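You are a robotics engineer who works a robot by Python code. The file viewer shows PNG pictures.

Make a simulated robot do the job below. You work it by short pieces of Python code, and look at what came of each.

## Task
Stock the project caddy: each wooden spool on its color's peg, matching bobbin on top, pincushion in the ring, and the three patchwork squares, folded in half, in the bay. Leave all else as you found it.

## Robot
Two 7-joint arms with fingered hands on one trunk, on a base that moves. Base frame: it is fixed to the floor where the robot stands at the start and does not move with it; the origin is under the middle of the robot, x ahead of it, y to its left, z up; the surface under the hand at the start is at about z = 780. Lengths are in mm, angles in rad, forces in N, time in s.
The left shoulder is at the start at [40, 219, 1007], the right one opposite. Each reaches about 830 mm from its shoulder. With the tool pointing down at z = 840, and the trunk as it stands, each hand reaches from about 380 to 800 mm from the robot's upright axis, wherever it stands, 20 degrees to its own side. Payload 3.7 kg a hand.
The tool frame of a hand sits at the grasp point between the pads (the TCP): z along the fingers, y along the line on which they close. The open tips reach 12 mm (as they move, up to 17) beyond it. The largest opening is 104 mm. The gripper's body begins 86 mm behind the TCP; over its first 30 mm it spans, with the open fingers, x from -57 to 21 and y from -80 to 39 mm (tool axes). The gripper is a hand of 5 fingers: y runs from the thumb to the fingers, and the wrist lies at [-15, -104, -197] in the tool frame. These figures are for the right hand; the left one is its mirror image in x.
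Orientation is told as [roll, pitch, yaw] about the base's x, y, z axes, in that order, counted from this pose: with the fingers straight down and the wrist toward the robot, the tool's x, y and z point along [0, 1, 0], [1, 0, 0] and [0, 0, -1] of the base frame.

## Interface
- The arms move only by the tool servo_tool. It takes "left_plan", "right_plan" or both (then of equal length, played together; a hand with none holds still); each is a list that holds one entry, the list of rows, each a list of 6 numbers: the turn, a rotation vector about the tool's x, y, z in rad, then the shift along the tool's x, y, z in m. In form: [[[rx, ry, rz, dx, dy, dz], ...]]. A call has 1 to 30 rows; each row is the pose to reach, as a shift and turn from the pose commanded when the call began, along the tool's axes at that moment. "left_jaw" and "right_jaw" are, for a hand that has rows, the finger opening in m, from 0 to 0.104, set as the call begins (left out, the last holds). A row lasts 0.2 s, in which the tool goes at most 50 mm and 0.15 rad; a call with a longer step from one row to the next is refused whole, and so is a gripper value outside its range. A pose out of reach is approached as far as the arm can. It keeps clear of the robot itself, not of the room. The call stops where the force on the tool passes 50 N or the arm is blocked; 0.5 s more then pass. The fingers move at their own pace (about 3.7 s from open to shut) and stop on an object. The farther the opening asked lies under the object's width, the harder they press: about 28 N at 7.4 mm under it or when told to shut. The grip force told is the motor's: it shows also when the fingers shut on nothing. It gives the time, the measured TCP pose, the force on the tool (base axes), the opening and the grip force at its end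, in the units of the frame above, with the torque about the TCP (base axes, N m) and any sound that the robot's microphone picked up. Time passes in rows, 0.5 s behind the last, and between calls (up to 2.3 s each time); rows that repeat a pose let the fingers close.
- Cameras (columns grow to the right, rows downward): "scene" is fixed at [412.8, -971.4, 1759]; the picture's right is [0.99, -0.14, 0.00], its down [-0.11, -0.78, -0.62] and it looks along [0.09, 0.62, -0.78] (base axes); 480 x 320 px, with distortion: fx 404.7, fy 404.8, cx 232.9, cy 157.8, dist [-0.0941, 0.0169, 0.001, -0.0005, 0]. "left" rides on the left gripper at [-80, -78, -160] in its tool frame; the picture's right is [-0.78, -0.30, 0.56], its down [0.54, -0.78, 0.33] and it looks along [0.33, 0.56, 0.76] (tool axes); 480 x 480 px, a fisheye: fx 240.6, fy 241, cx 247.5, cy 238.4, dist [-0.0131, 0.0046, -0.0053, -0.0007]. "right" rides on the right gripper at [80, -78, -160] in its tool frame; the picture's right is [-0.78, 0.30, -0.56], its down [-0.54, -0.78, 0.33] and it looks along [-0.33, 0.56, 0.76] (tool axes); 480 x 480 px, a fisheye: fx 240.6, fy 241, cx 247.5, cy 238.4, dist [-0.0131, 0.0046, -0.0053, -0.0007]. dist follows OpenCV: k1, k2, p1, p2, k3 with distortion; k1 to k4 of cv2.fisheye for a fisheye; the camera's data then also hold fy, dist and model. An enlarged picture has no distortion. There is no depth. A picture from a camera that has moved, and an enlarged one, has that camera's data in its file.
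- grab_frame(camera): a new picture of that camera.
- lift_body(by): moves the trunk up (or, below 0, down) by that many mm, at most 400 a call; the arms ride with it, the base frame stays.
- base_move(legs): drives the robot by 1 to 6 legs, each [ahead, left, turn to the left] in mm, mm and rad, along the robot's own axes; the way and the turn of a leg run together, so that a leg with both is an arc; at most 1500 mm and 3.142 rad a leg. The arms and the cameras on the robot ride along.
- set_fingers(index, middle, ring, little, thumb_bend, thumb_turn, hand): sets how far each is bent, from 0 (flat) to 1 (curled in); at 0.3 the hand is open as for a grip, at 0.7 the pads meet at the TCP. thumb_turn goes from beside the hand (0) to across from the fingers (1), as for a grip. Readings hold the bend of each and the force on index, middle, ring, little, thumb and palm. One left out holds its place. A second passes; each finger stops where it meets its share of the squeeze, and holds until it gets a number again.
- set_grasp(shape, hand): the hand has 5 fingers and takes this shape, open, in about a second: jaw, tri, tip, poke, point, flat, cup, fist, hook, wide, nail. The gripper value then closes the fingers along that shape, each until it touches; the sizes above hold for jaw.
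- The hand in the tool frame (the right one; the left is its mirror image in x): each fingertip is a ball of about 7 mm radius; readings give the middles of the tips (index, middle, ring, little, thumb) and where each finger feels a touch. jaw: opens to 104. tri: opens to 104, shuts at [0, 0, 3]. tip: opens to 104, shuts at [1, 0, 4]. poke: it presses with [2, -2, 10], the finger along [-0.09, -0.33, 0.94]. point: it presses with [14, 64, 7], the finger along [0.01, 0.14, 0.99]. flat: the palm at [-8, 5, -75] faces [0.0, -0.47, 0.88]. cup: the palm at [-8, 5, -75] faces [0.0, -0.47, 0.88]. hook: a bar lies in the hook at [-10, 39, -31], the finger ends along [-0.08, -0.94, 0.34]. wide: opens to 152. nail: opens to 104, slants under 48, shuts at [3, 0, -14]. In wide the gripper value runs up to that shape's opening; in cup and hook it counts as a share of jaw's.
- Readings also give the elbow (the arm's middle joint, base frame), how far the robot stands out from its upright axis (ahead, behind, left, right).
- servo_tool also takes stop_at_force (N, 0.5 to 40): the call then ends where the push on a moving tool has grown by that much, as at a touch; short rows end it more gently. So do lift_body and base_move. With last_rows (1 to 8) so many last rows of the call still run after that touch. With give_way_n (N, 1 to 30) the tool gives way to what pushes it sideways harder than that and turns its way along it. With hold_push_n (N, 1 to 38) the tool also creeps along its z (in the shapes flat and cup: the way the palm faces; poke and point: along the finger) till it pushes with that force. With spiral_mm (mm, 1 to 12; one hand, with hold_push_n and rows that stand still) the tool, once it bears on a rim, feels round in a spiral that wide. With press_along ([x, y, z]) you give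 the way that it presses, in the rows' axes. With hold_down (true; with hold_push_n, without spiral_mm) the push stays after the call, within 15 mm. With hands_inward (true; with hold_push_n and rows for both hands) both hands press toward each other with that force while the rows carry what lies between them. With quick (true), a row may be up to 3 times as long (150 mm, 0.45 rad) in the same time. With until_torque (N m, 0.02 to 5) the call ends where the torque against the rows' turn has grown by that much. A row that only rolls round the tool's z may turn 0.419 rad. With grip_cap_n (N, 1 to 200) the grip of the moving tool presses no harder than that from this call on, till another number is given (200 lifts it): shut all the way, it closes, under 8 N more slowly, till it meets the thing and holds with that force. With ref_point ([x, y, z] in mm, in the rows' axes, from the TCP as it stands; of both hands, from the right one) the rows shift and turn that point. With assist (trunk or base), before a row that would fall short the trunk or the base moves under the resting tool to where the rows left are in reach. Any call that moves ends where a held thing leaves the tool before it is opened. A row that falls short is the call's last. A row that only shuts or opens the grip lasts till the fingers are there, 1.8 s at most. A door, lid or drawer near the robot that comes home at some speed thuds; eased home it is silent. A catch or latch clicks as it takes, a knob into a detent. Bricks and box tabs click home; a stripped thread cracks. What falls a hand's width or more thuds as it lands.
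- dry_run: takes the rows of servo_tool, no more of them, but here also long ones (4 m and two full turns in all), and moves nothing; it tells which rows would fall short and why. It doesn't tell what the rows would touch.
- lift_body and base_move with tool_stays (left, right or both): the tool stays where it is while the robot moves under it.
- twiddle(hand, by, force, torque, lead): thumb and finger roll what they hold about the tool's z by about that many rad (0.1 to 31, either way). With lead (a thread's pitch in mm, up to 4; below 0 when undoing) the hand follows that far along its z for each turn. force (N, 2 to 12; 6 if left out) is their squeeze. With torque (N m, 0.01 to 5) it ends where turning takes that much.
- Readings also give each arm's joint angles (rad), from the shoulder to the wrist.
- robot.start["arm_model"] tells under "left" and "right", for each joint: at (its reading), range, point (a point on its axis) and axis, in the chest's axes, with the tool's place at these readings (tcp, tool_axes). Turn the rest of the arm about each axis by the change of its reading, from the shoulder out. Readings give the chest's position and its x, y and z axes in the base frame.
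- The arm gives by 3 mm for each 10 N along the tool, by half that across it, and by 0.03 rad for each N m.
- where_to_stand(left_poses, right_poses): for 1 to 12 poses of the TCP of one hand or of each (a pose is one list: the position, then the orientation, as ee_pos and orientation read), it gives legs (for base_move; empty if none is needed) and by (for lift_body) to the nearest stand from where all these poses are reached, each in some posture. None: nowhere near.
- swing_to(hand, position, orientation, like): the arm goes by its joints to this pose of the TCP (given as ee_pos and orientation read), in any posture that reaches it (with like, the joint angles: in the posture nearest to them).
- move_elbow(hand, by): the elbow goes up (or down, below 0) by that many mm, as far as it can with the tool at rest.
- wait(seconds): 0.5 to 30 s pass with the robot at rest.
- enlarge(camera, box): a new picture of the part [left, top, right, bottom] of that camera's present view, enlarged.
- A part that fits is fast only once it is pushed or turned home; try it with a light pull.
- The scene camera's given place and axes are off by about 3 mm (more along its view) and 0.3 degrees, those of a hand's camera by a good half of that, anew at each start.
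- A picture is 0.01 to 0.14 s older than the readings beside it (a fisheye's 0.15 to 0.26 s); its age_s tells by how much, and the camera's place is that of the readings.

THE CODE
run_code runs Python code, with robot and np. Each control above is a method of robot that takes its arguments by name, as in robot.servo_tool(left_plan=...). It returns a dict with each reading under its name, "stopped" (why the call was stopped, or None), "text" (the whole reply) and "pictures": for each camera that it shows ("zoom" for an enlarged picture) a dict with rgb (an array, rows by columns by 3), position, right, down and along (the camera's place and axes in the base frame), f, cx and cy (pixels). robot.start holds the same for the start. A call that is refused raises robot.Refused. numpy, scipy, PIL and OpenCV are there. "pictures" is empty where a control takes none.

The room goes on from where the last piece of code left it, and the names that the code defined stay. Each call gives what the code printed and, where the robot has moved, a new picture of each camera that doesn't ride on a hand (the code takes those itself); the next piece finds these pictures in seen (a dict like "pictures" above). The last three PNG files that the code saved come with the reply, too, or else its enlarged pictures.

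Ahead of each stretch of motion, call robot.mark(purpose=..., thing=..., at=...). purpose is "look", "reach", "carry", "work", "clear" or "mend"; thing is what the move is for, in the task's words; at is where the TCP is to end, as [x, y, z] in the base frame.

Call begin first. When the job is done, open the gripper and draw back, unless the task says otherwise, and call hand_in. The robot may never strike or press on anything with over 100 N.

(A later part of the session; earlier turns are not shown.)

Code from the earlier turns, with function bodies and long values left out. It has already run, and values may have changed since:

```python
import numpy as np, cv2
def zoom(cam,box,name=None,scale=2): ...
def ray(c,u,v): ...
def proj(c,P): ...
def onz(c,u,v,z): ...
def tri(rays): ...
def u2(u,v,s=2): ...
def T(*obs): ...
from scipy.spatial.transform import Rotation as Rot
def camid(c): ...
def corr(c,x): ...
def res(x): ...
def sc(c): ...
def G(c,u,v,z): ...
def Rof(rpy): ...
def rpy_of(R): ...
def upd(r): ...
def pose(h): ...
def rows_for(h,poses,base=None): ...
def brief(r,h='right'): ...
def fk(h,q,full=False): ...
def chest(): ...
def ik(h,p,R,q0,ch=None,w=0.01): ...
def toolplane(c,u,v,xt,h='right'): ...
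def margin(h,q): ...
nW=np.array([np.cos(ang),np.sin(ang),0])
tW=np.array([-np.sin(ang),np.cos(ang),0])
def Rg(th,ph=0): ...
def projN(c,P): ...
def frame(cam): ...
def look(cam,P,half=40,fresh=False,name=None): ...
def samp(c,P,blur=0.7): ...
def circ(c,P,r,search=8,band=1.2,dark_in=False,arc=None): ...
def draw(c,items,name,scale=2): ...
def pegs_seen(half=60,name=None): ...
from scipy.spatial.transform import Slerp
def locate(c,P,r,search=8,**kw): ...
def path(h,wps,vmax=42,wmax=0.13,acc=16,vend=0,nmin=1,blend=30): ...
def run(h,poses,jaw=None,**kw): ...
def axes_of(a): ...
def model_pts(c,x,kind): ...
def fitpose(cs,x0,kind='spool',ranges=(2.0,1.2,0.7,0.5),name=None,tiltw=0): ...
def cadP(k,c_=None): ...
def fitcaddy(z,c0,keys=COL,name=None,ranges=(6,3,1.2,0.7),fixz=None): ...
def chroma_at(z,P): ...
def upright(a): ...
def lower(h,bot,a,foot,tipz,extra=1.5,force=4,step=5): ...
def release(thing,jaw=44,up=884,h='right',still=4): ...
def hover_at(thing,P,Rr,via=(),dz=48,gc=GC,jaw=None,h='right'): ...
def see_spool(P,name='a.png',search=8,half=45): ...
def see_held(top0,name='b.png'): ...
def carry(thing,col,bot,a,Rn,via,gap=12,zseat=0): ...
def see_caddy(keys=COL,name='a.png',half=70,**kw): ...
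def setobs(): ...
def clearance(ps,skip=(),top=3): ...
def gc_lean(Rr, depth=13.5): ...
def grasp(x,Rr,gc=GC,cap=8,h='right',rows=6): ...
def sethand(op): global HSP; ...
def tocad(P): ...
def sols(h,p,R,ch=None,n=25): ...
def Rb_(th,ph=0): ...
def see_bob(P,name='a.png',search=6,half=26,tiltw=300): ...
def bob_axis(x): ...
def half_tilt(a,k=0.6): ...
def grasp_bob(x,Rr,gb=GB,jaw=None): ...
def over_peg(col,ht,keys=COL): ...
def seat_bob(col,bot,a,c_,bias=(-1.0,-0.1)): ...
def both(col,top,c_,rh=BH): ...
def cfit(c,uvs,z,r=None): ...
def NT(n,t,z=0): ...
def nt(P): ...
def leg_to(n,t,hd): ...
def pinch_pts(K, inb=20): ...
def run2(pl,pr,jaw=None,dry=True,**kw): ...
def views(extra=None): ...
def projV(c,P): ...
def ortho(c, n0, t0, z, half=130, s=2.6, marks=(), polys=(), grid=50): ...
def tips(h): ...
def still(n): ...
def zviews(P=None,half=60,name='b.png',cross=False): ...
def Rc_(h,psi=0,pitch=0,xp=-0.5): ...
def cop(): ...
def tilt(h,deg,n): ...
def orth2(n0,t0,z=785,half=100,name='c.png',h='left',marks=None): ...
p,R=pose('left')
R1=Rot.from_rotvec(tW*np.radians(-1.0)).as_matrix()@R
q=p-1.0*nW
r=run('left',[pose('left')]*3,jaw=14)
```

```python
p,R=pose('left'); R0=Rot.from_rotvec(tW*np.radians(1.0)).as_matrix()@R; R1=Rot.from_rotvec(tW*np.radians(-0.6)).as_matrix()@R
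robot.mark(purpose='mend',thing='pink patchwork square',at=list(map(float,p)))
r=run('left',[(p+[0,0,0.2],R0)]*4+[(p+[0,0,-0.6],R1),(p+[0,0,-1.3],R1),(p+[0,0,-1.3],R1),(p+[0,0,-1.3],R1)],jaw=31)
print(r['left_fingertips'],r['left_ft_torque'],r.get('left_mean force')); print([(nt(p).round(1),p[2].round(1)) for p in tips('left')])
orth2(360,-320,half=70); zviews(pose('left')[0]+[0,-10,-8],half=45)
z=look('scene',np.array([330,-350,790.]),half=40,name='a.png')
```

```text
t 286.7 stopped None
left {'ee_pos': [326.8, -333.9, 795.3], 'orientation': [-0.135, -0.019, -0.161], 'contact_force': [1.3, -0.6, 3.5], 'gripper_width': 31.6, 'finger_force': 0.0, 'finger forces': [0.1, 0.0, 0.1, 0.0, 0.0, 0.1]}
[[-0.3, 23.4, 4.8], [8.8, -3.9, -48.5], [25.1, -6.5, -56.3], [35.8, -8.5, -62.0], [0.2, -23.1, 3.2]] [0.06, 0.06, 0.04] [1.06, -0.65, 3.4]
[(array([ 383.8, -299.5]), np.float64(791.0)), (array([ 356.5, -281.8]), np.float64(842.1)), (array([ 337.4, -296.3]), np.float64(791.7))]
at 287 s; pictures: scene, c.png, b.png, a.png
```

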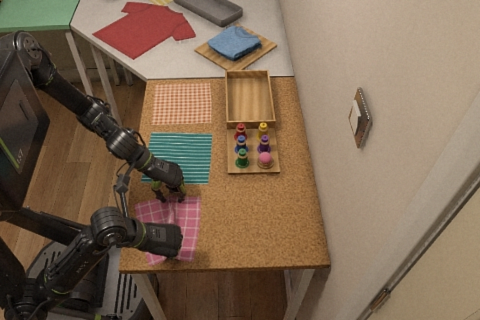

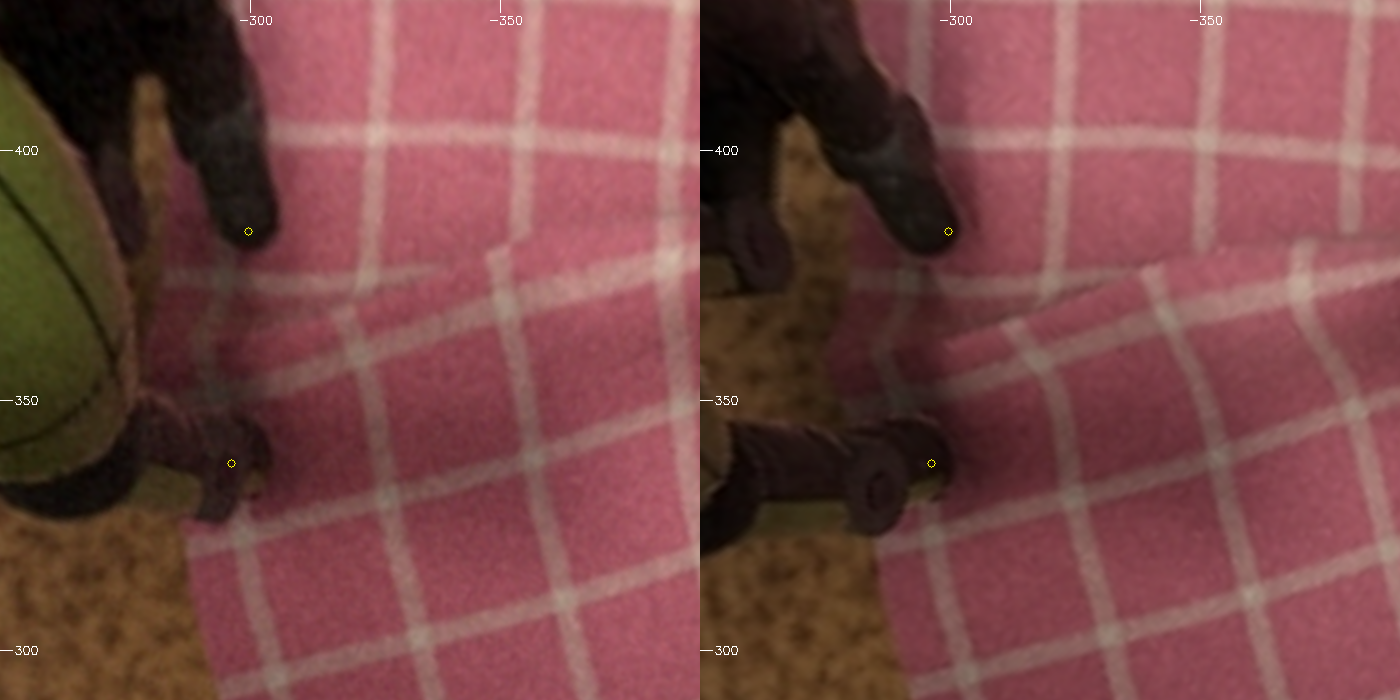

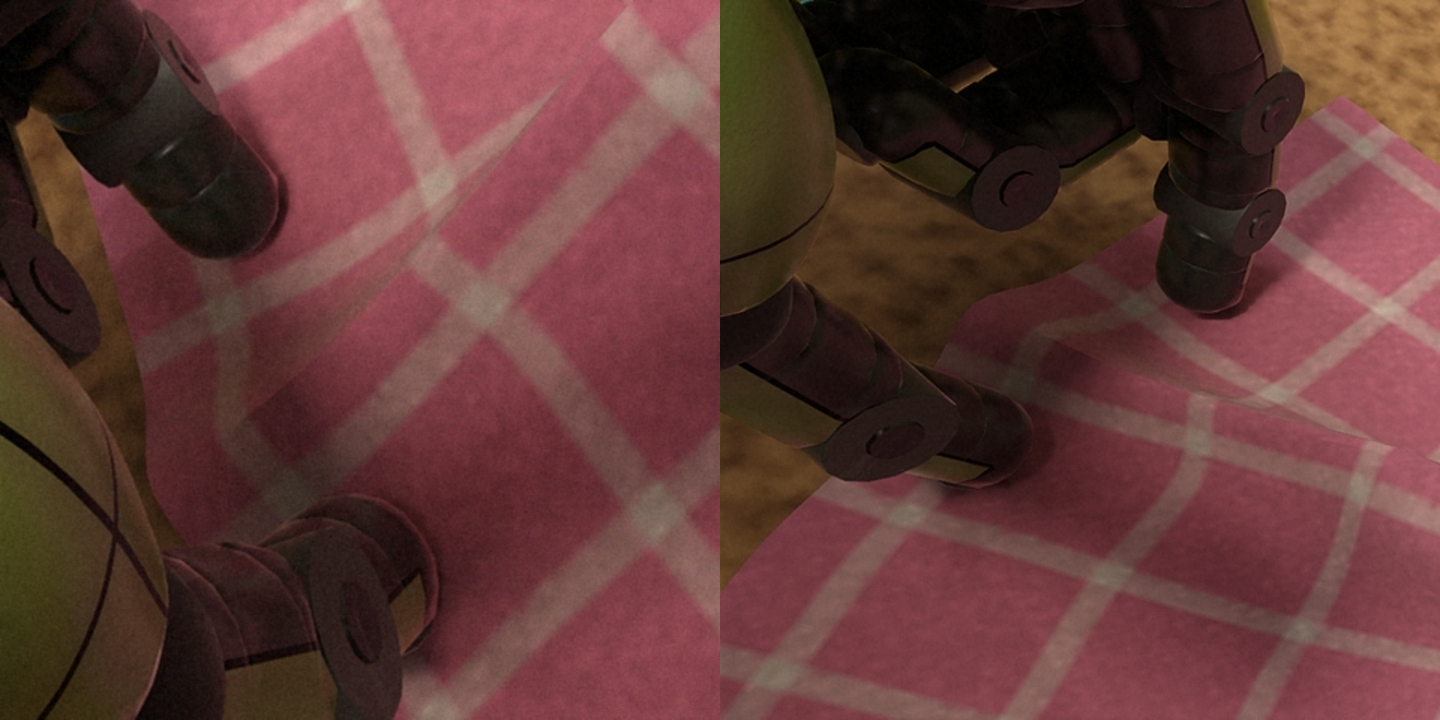

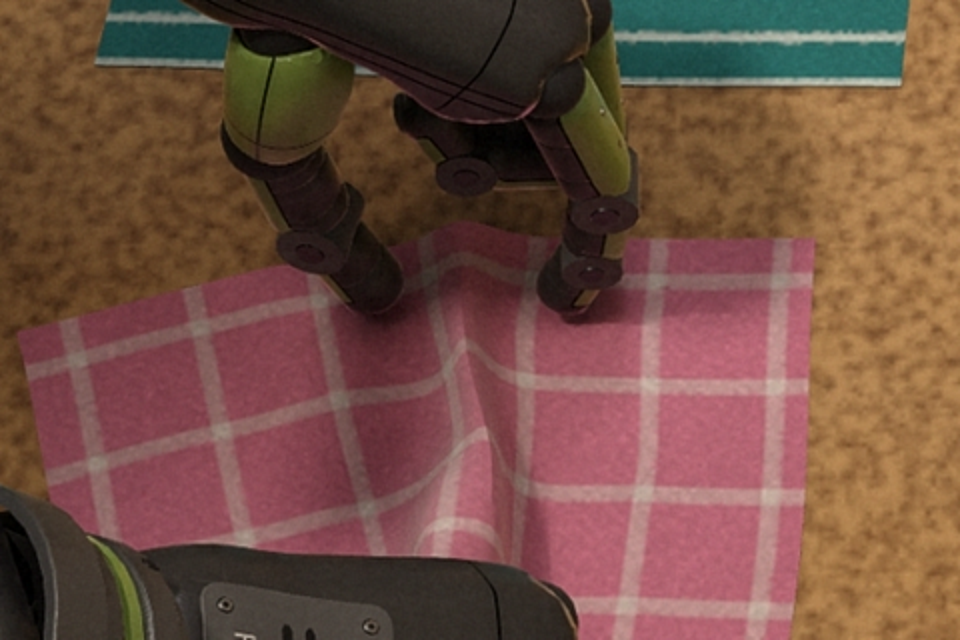

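```python
p,R=pose('left'); RT=Rc_('left',0,15,0.2); ixT=np.array([-0.3,23.4,4.4])
A=NT(362.0,-304,811+1)      # index over the ridge's top
q=A-RT@ixT; q2=q-[0,0,18]
robot.mark(purpose='mend',thing='pink patchwork square',at=list(map(float,q2-20*nW)))
ps=path('left',[(p+[0,0,16],Slerp([0,1],Rot.from_matrix([R,RT]))(0.25).as_matrix()),(q+[0,0,2],RT),(q2,RT)],vmax=13,wmax=0.08,acc=7,blend=5)
print(len(ps),robot.dry_run(left_plan=[rows_for('left',ps)])['text'][:40])
r=run('left',ps+[ps[-1]])
print(r['left_fingertips'],r['left_ft_torque']); print([(nt(p).round(1),p[2].round(1)) for p in tips('left')])
orth2(360,-320,half=70); zviews(pose('left')[0]+[10,-10,-8],half=50)
z=look('scene',np.array([330,-350,790.]),half=40,name='a.png')
```

```text
7 every row is in reach
left fingertips at
t 288.5 stopped None
left {'ee_pos': [305.4, -336.2, 802.0], 'orientation': [-0.154, 0.26, -0.161], 'contact_force': [0.2, 0.4, -0.3], 'gripper_width': 29.4, 'finger_force': 0.0, 'finger forces': [0.0, 0.1, 0.1, 0.0, 0.0, 0.0]}
[[-0.3, 23.4, 4.8], [8.8, -3.9, -48.5], [25.1, -6.5, -56.3], [35.8, -8.5, -62.0], [-0.3, -24.4, 4.1]] [-0.06, -0.01, -0.03]
[(array([ 360.7, -304. ]), np.float64(791.4)), (array([ 348.5, -286.2]), np.float64(848.0)), (array([ 314.8, -301.4]), np.float64(804.4))]
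at 289 s; pictures: scene, c.png, b.png, a.png
```

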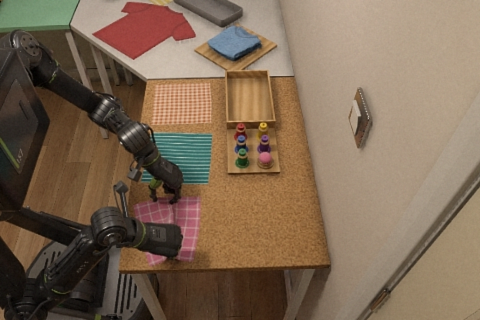

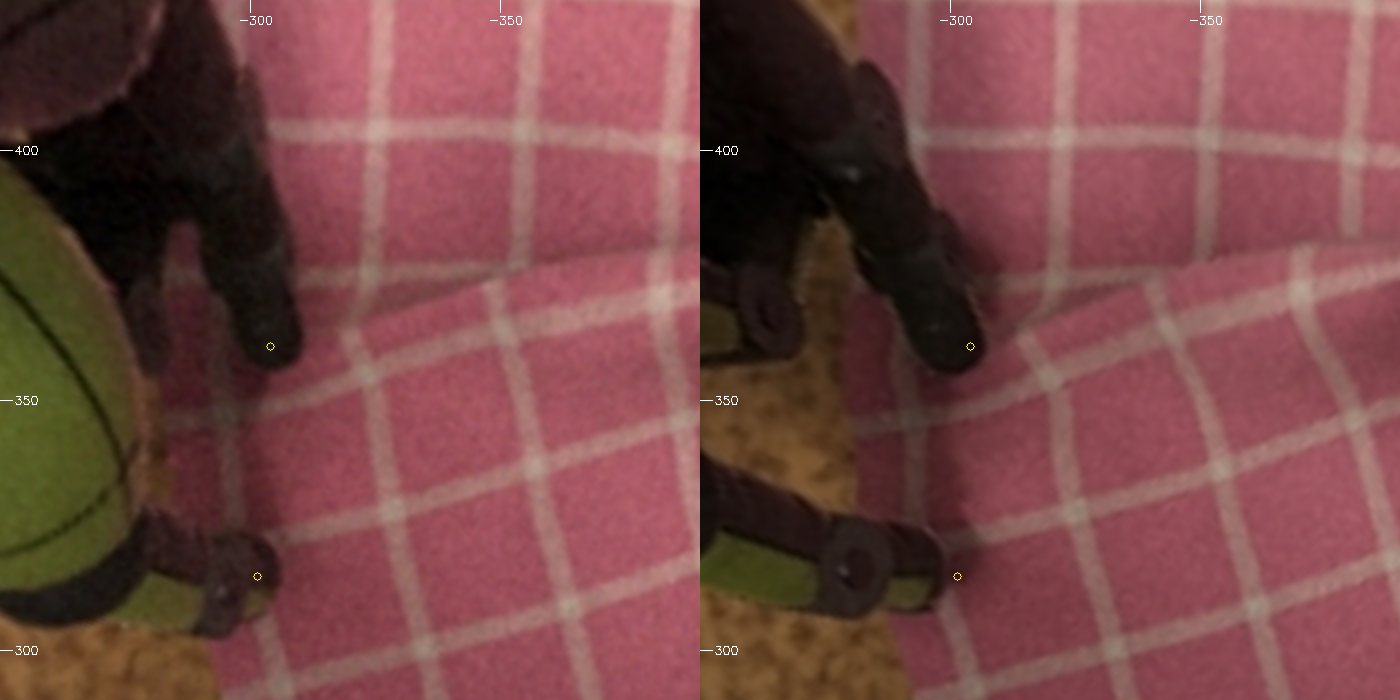

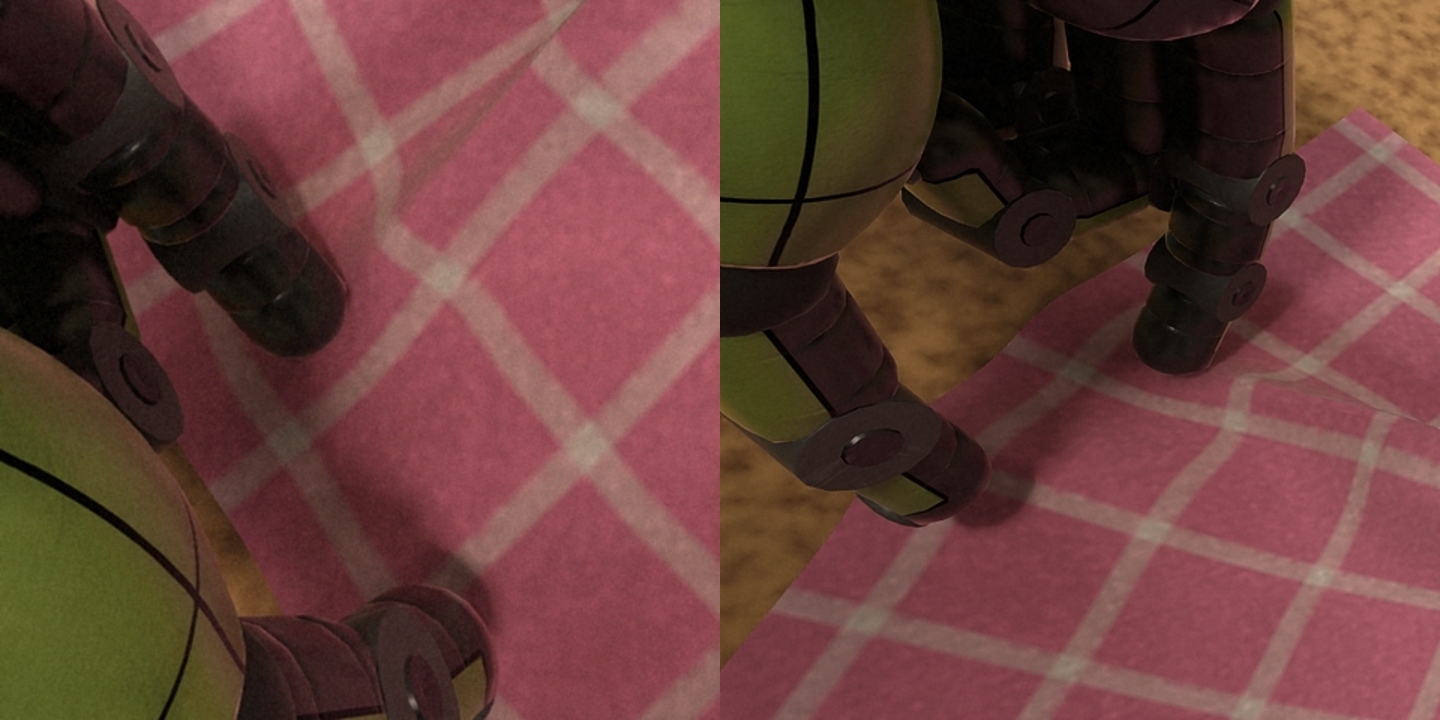

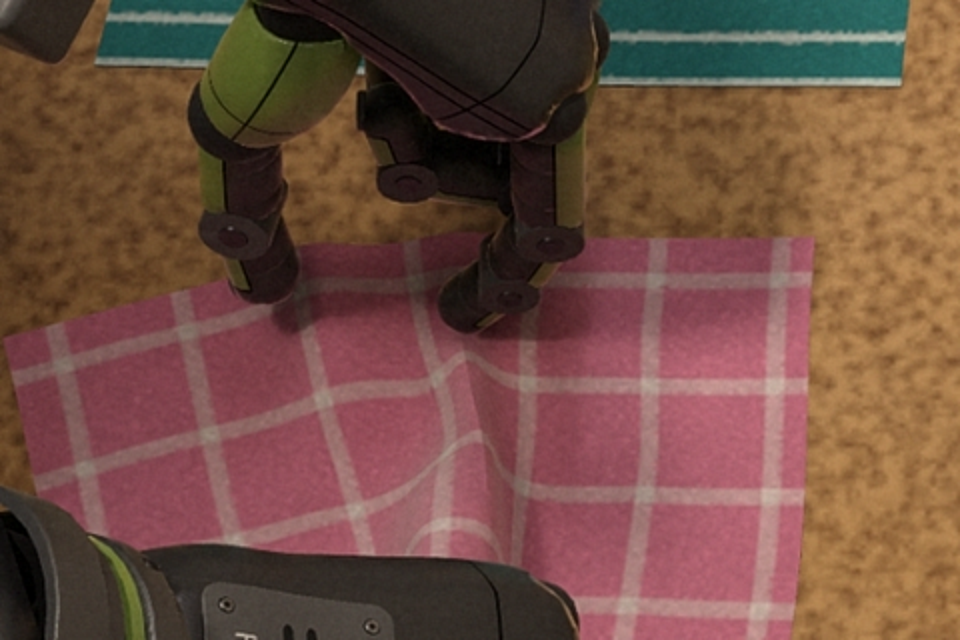

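```python
p,R=pose('left')
r=run('left',[(p-[0,0,0.9]-d*nW-0.05*d*tW,R) for d in(0,3,8,13,17,18,18)])
print(r['left_fingertips'],r['left_ft_torque']); print([(nt(p).round(1),p[2].round(1)) for p in tips('left')])
orth2(340,-320,half=100); zviews(pose('left')[0]+[10,-10,-8],half=55)
z=look('scene',np.array([320,-350,790.]),half=40,name='a.png')
```

```text
t 290.1 stopped None
left {'ee_pos': [287.4, -335.1, 801.5], 'orientation': [-0.154, 0.26, -0.162], 'contact_force': [0.3, 0.1, -0.1], 'gripper_width': 29.4, 'finger_force': 0.1, 'finger forces': [0.1, 0.1, 0.0, 0.1, 0.0, 0.0]}
[[-0.3, 23.4, 4.8], [8.8, -3.9, -48.5], [25.1, -6.5, -56.3], [35.8, -8.5, -62.0], [-0.3, -24.4, 4.1]] [-0.02, 0.0, -0.03]
[(array([ 342.7, -304.9]), np.float64(790.9)), (array([ 330.5, -287. ]), np.float64(847.5)), (array([ 296.8, -302.2]), np.float64(803.9))]
at 290 s; pictures: scene, c.png, b.png, a.png
```

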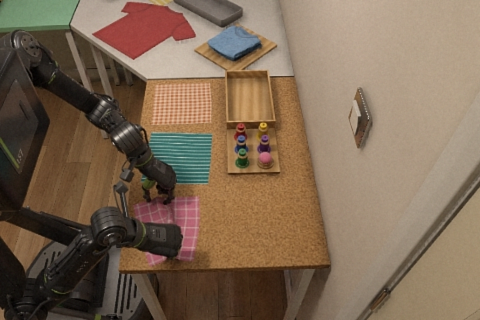

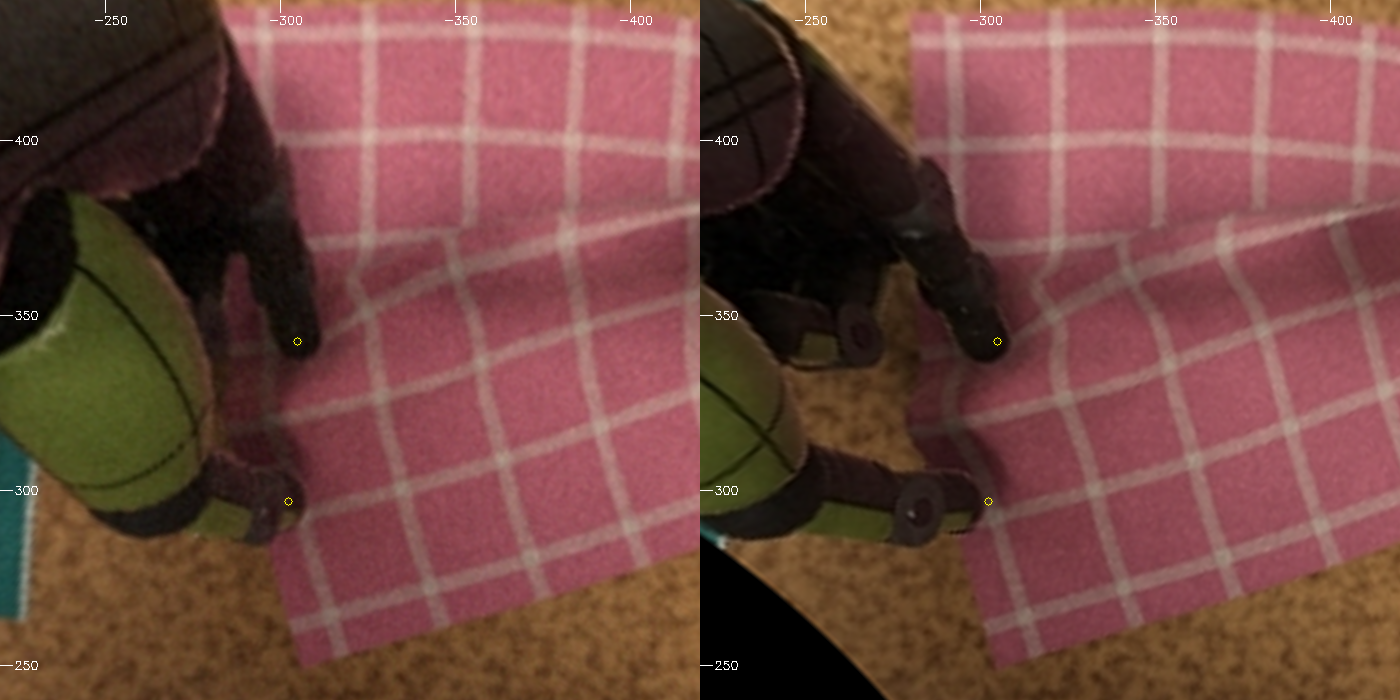

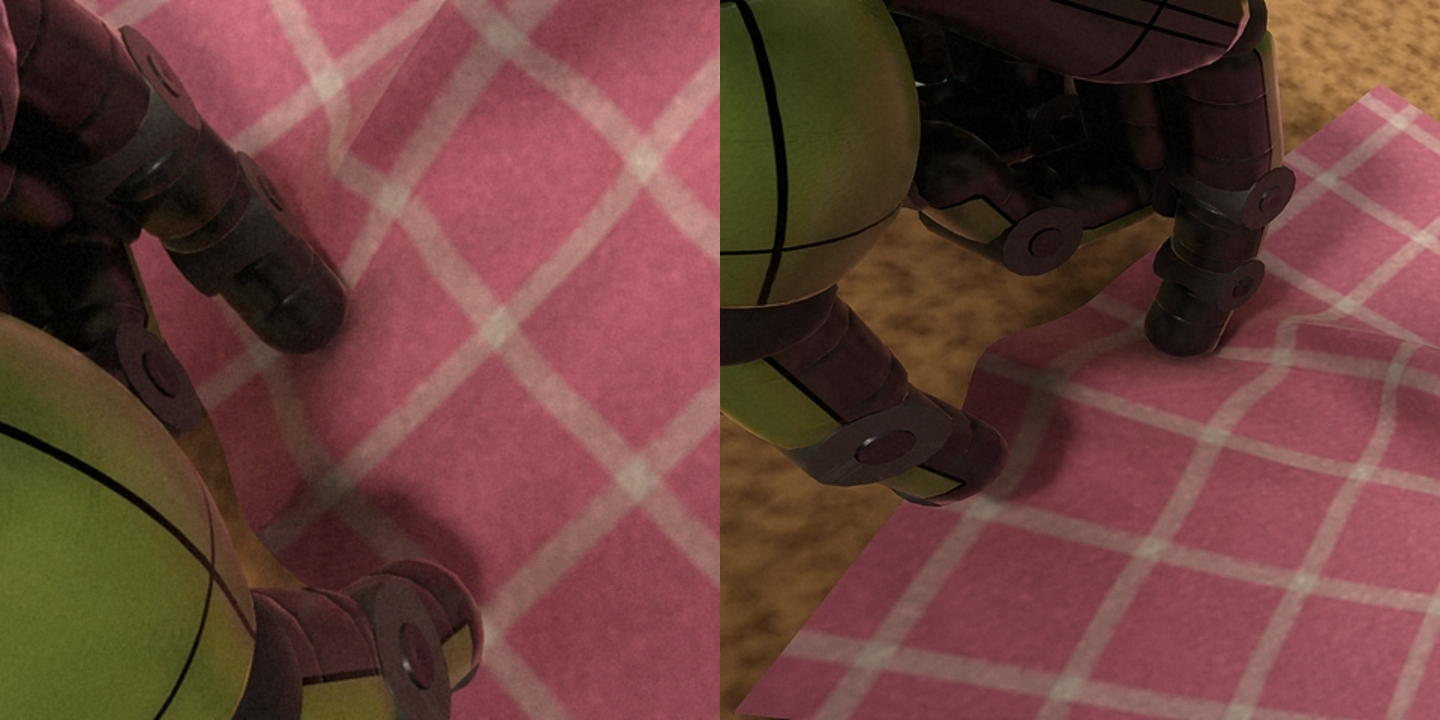

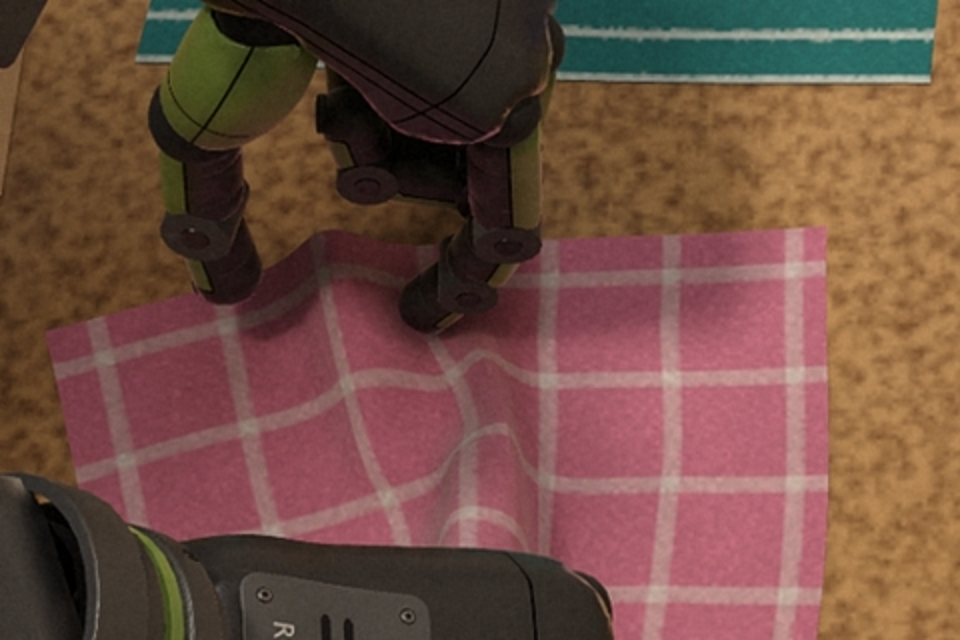

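```python
p,R=pose('left'); RL=Rc_('left',4,-0.4,0.2)
q=NT(342,-304,797.5)
robot.mark(purpose='reach',thing='pink patchwork square',at=list(map(float,NT(342,-304,795))))
sl=Slerp([0,1],Rot.from_matrix([R,RL])); ps=[]
for k in range(1,8):
    s=k/7; e=s*s*(3-2*s); x=p*(1-e)+q*e; x[2]=np.interp(s,[0,1/7,2/7,4/7,1],[p[2],p[2]+9,p[2]+14,p[2]+12,q[2]])
    ps.append((x,sl(e).as_matrix()))
r=run('left',ps,jaw=65)
r=run('left',[pose('left')]*6,hold_push_n=8)
print(r['left_fingertips'],r['left_ft_torque']); print([(nt(p).round(1),p[2].round(1)) for p in tips('left')])
orth2(340,-320,half=100); zviews(pose('left')[0]+[0,-10,-8],half=60)
z=look('scene',np.array([320,-350,790.]),half=40,name='a.png')
```

```text
t 292.0 stopped None
left {'ee_pos': [307.9, -338.7, 797.9], 'orientation': [-0.139, -0.005, -0.089], 'contact_force': [-0.2, -0.2, 0.1], 'gripper_width': 65.0, 'finger_force': 0.0, 'finger forces': [0.1, 0.0, 0.1, 0.1, 0.0, 0.0]}
t 293.7 stopped None
left {'ee_pos': [307.6, -339.6, 794.4], 'orientation': [-0.141, -0.002, -0.087], 'contact_force': [-0.6, 1.0, 8.2], 'gripper_width': 66.9, 'finger_force': 13.5, 'finger forces': [0.0, 0.0, 0.1, 0.0, 0.1, 0.0]}
[[-0.1, 39.5, 4.1], [9.2, -4.9, -48.0], [25.1, -6.5, -56.3], [35.8, -8.5, -62.0], [-0.8, -40.6, 3.0]] [0.06, 0.12, 0.03]
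[(array([ 381.5, -304.9]), np.float64(790.4)), (array([ 336.6, -289.2]), np.float64(840.6)), (array([ 301.4, -307. ]), np.float64(791.5))]
at 294 s; pictures: scene, c.png, b.png, a.png
```

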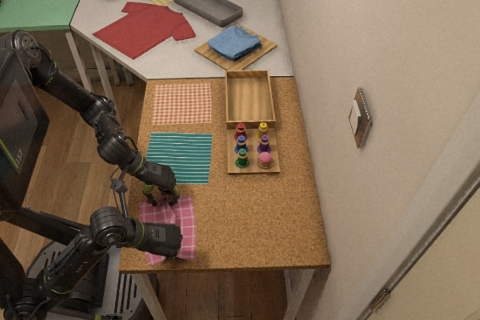

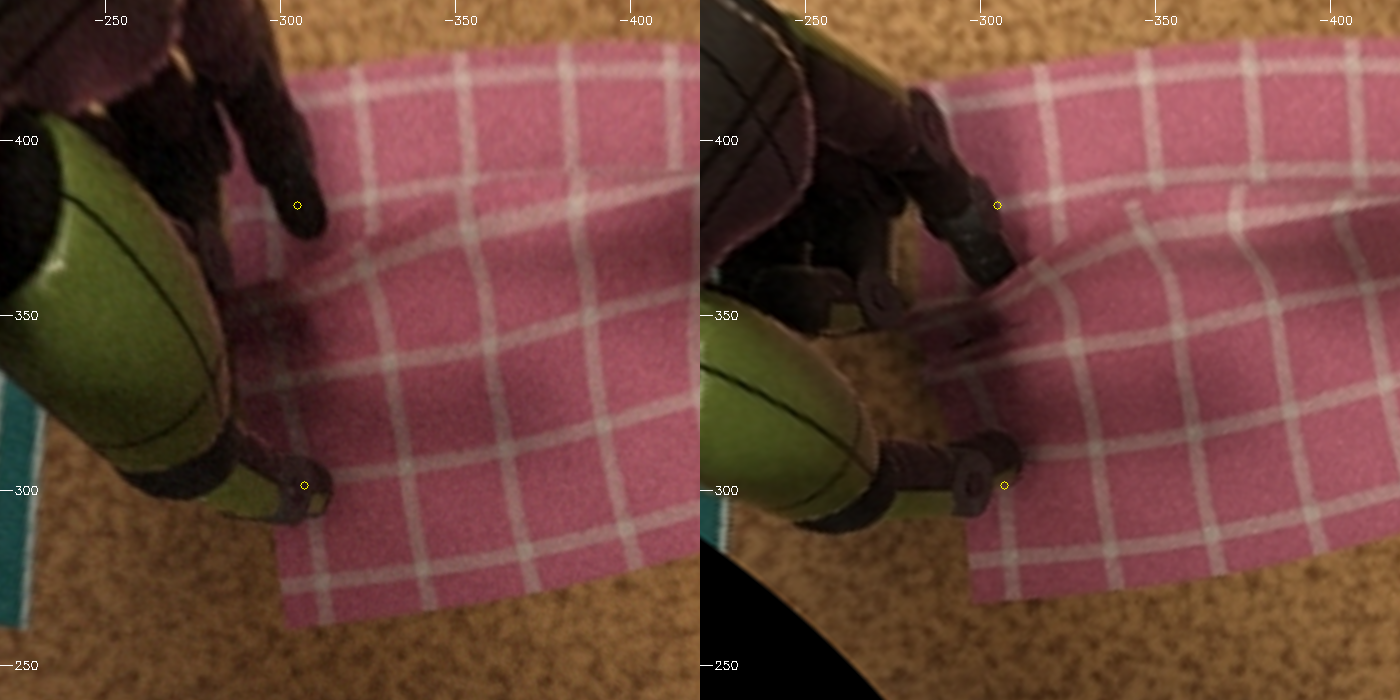

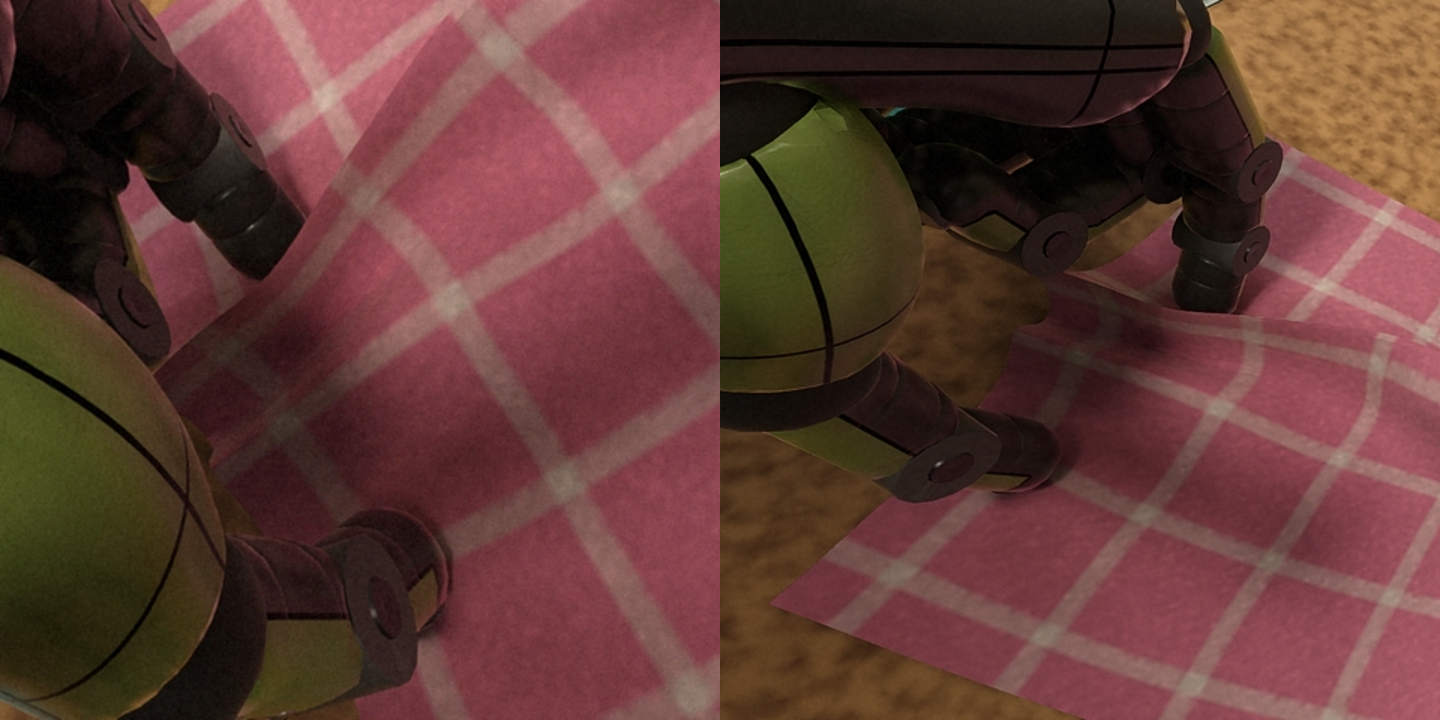

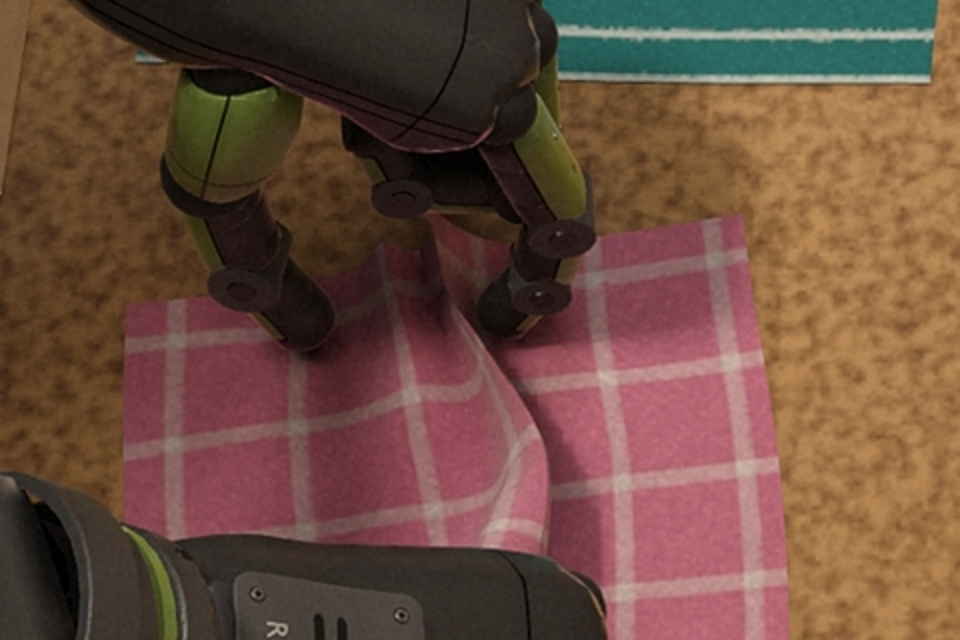

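```python
orth2(340,-320,half=100); zviews(pose('left')[0]+[0,-10,-8],half=60)
z=look('scene',np.array([320,-350,790.]),half=40,name='a.png')
r=robot.grab_frame(camera='left'); print({k:v for k,v in r.items() if k.startswith('left_')}); print(r['text'][:1500])
```

```text
{}
taken
at 294 s; pictures: c.png, b.png, a.png
```

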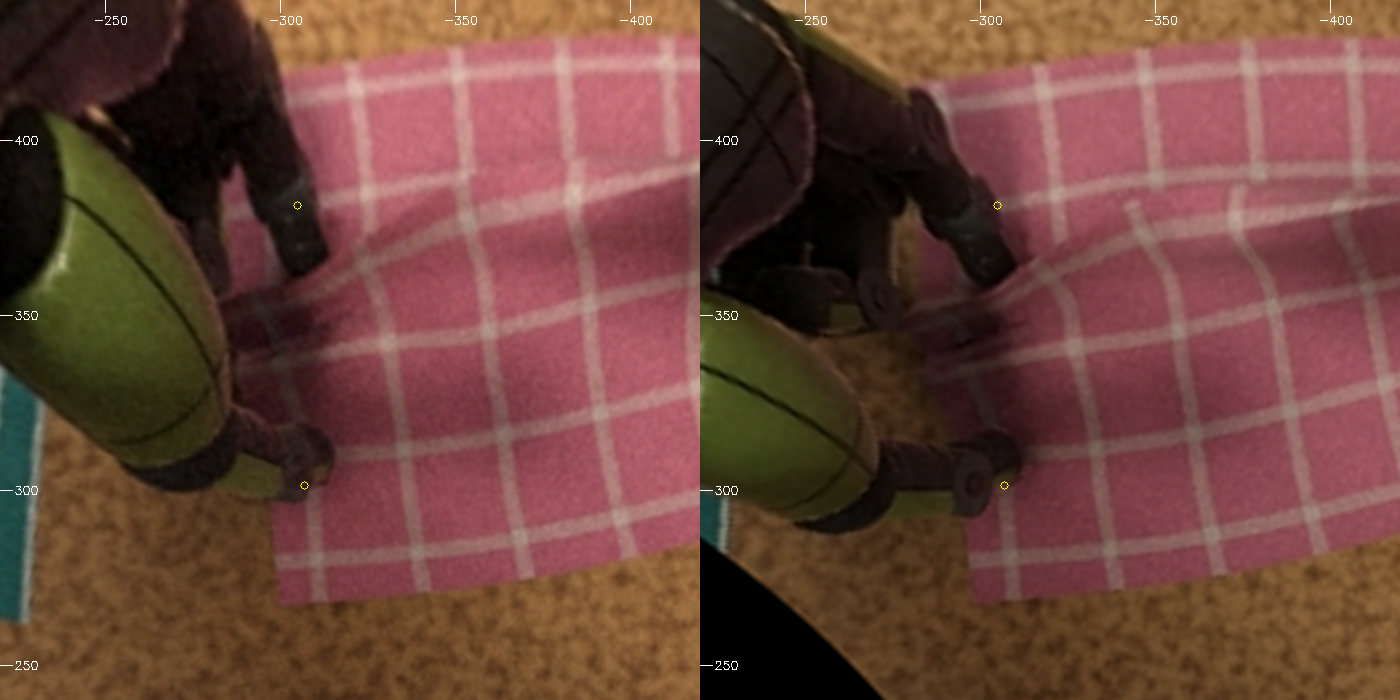

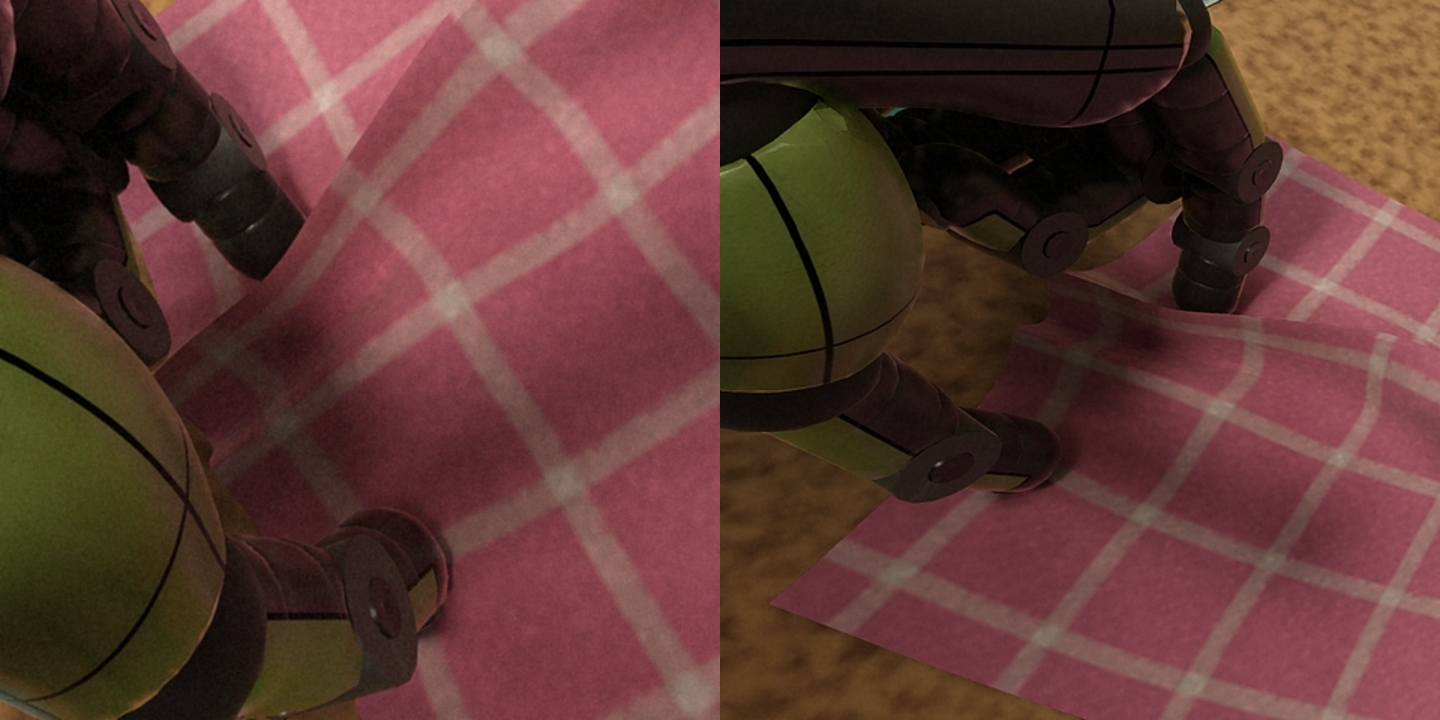

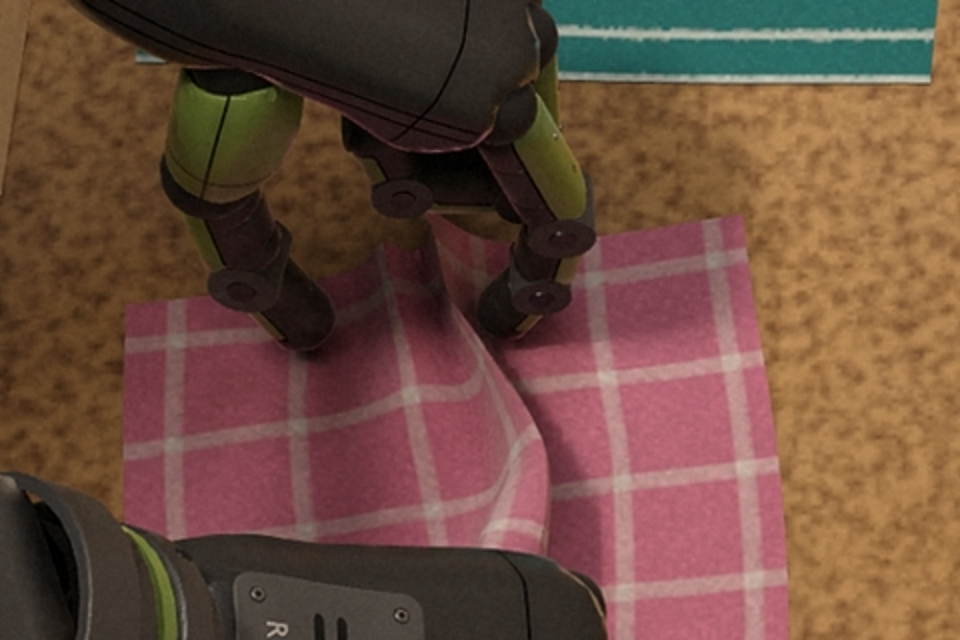

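```python
r=upd(robot.wait(seconds=0.5)); brief(r,'left')
print(r['left_fingertips'],r['left_ft_torque']); print([(nt(p).round(1),p[2].round(1)) for p in tips('left')])
orth2(340,-320,half=100,z=784.5)
```

```text
t 294.6 stopped None
left {'ee_pos': [305.8, -340.6, 793.9], 'orientation': [-0.143, 0.0, -0.091], 'contact_force': [-2.4, -0.3, 7.2], 'gripper_width': 38.1, 'finger_force': 1.0, 'finger forces': [0.1, 0.0, 0.0, 0.1, 0.0, 0.0]}
[[-1.4, 20.6, 3.0], [8.8, -4.7, -54.5], [25.2, -5.7, -61.4], [36.5, -6.7, -66.7], [-0.1, -27.4, 2.1]] [0.05, 0.2, 0.05]
[(array([ 360.9, -307.7]), np.float64(791.1)), (array([ 335.3, -289.8]), np.float64(846.6)), (array([ 312.9, -307. ]), np.float64(791.8))]
at 295 s; pictures: scene, c.png
```

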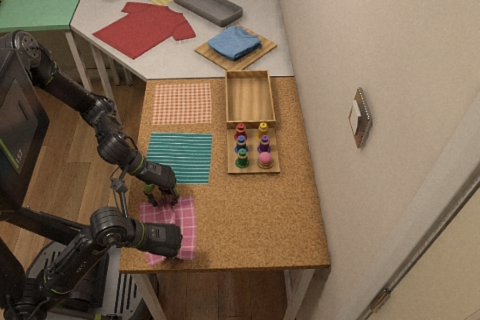

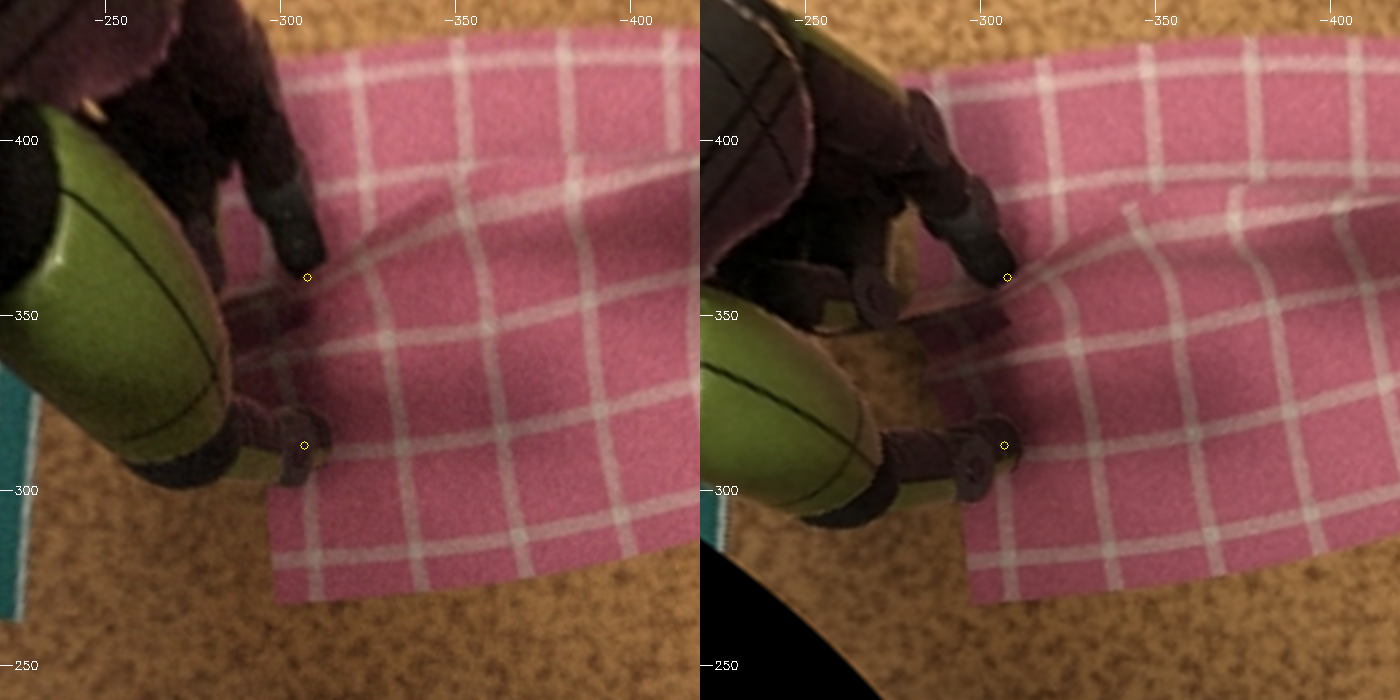

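```python
p,R=pose('left'); ti=tips('left')[0]
D=Rot.from_rotvec(tW*np.radians(6)).as_matrix()
p1=ti+D@(p-ti)+[0,0,1.0]; R1=D@R
robot.mark(purpose='reach',thing='pink patchwork square',at=list(map(float,p+3*nW)))
r=run('left',[(p1,R1),(p1,R1)])
p,R=pose('left')
r=run('left',[(p+1.5*nW,R),(p+3*nW,R),(p+3*nW,R)],jaw=22)
print(r['left_fingertips'],r['left_ft_torque']); print([(nt(p).round(1),p[2].round(1)) for p in tips('left')])
orth2(340,-320,half=100,z=784.5); zviews(pose('left')[0]+[0,-10,-8],half=60)
z=look('scene',np.array([320,-350,790.]),half=40,name='a.png')
```

```text
t 295.9 stopped None
left {'ee_pos': [306.9, -340.7, 797.5], 'orientation': [-0.145, 0.092, -0.091], 'contact_force': [-3.2, 0.2, 7.6], 'gripper_width': 56.8, 'finger_force': 0.0, 'finger forces': [0.0, 0.0, 0.0, 0.1, 0.0, 0.0]}
t 297.3 stopped None
left {'ee_pos': [313.6, -340.5, 797.4], 'orientation': [-0.14, 0.087, -0.089], 'contact_force': [3.0, -0.9, 6.5], 'gripper_width': 39.8, 'finger_force': 0.0, 'finger forces': [0.1, 0.1, 0.0, 0.0, 0.0, 0.1]}
[[-0.2, 31.4, 3.4], [8.4, -3.8, -48.9], [24.9, -6.7, -56.6], [36.5, -7.8, -62.9], [-0.9, -19.9, 2.2]] [-0.01, -0.24, 0.01]
[(array([ 379. , -305.4]), np.float64(791.3)), (array([ 348.1, -290.1]), np.float64(844.8)), (array([ 328. , -306.8]), np.float64(797.1))]
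at 299 s; pictures: scene, c.png, b.png, a.png
```

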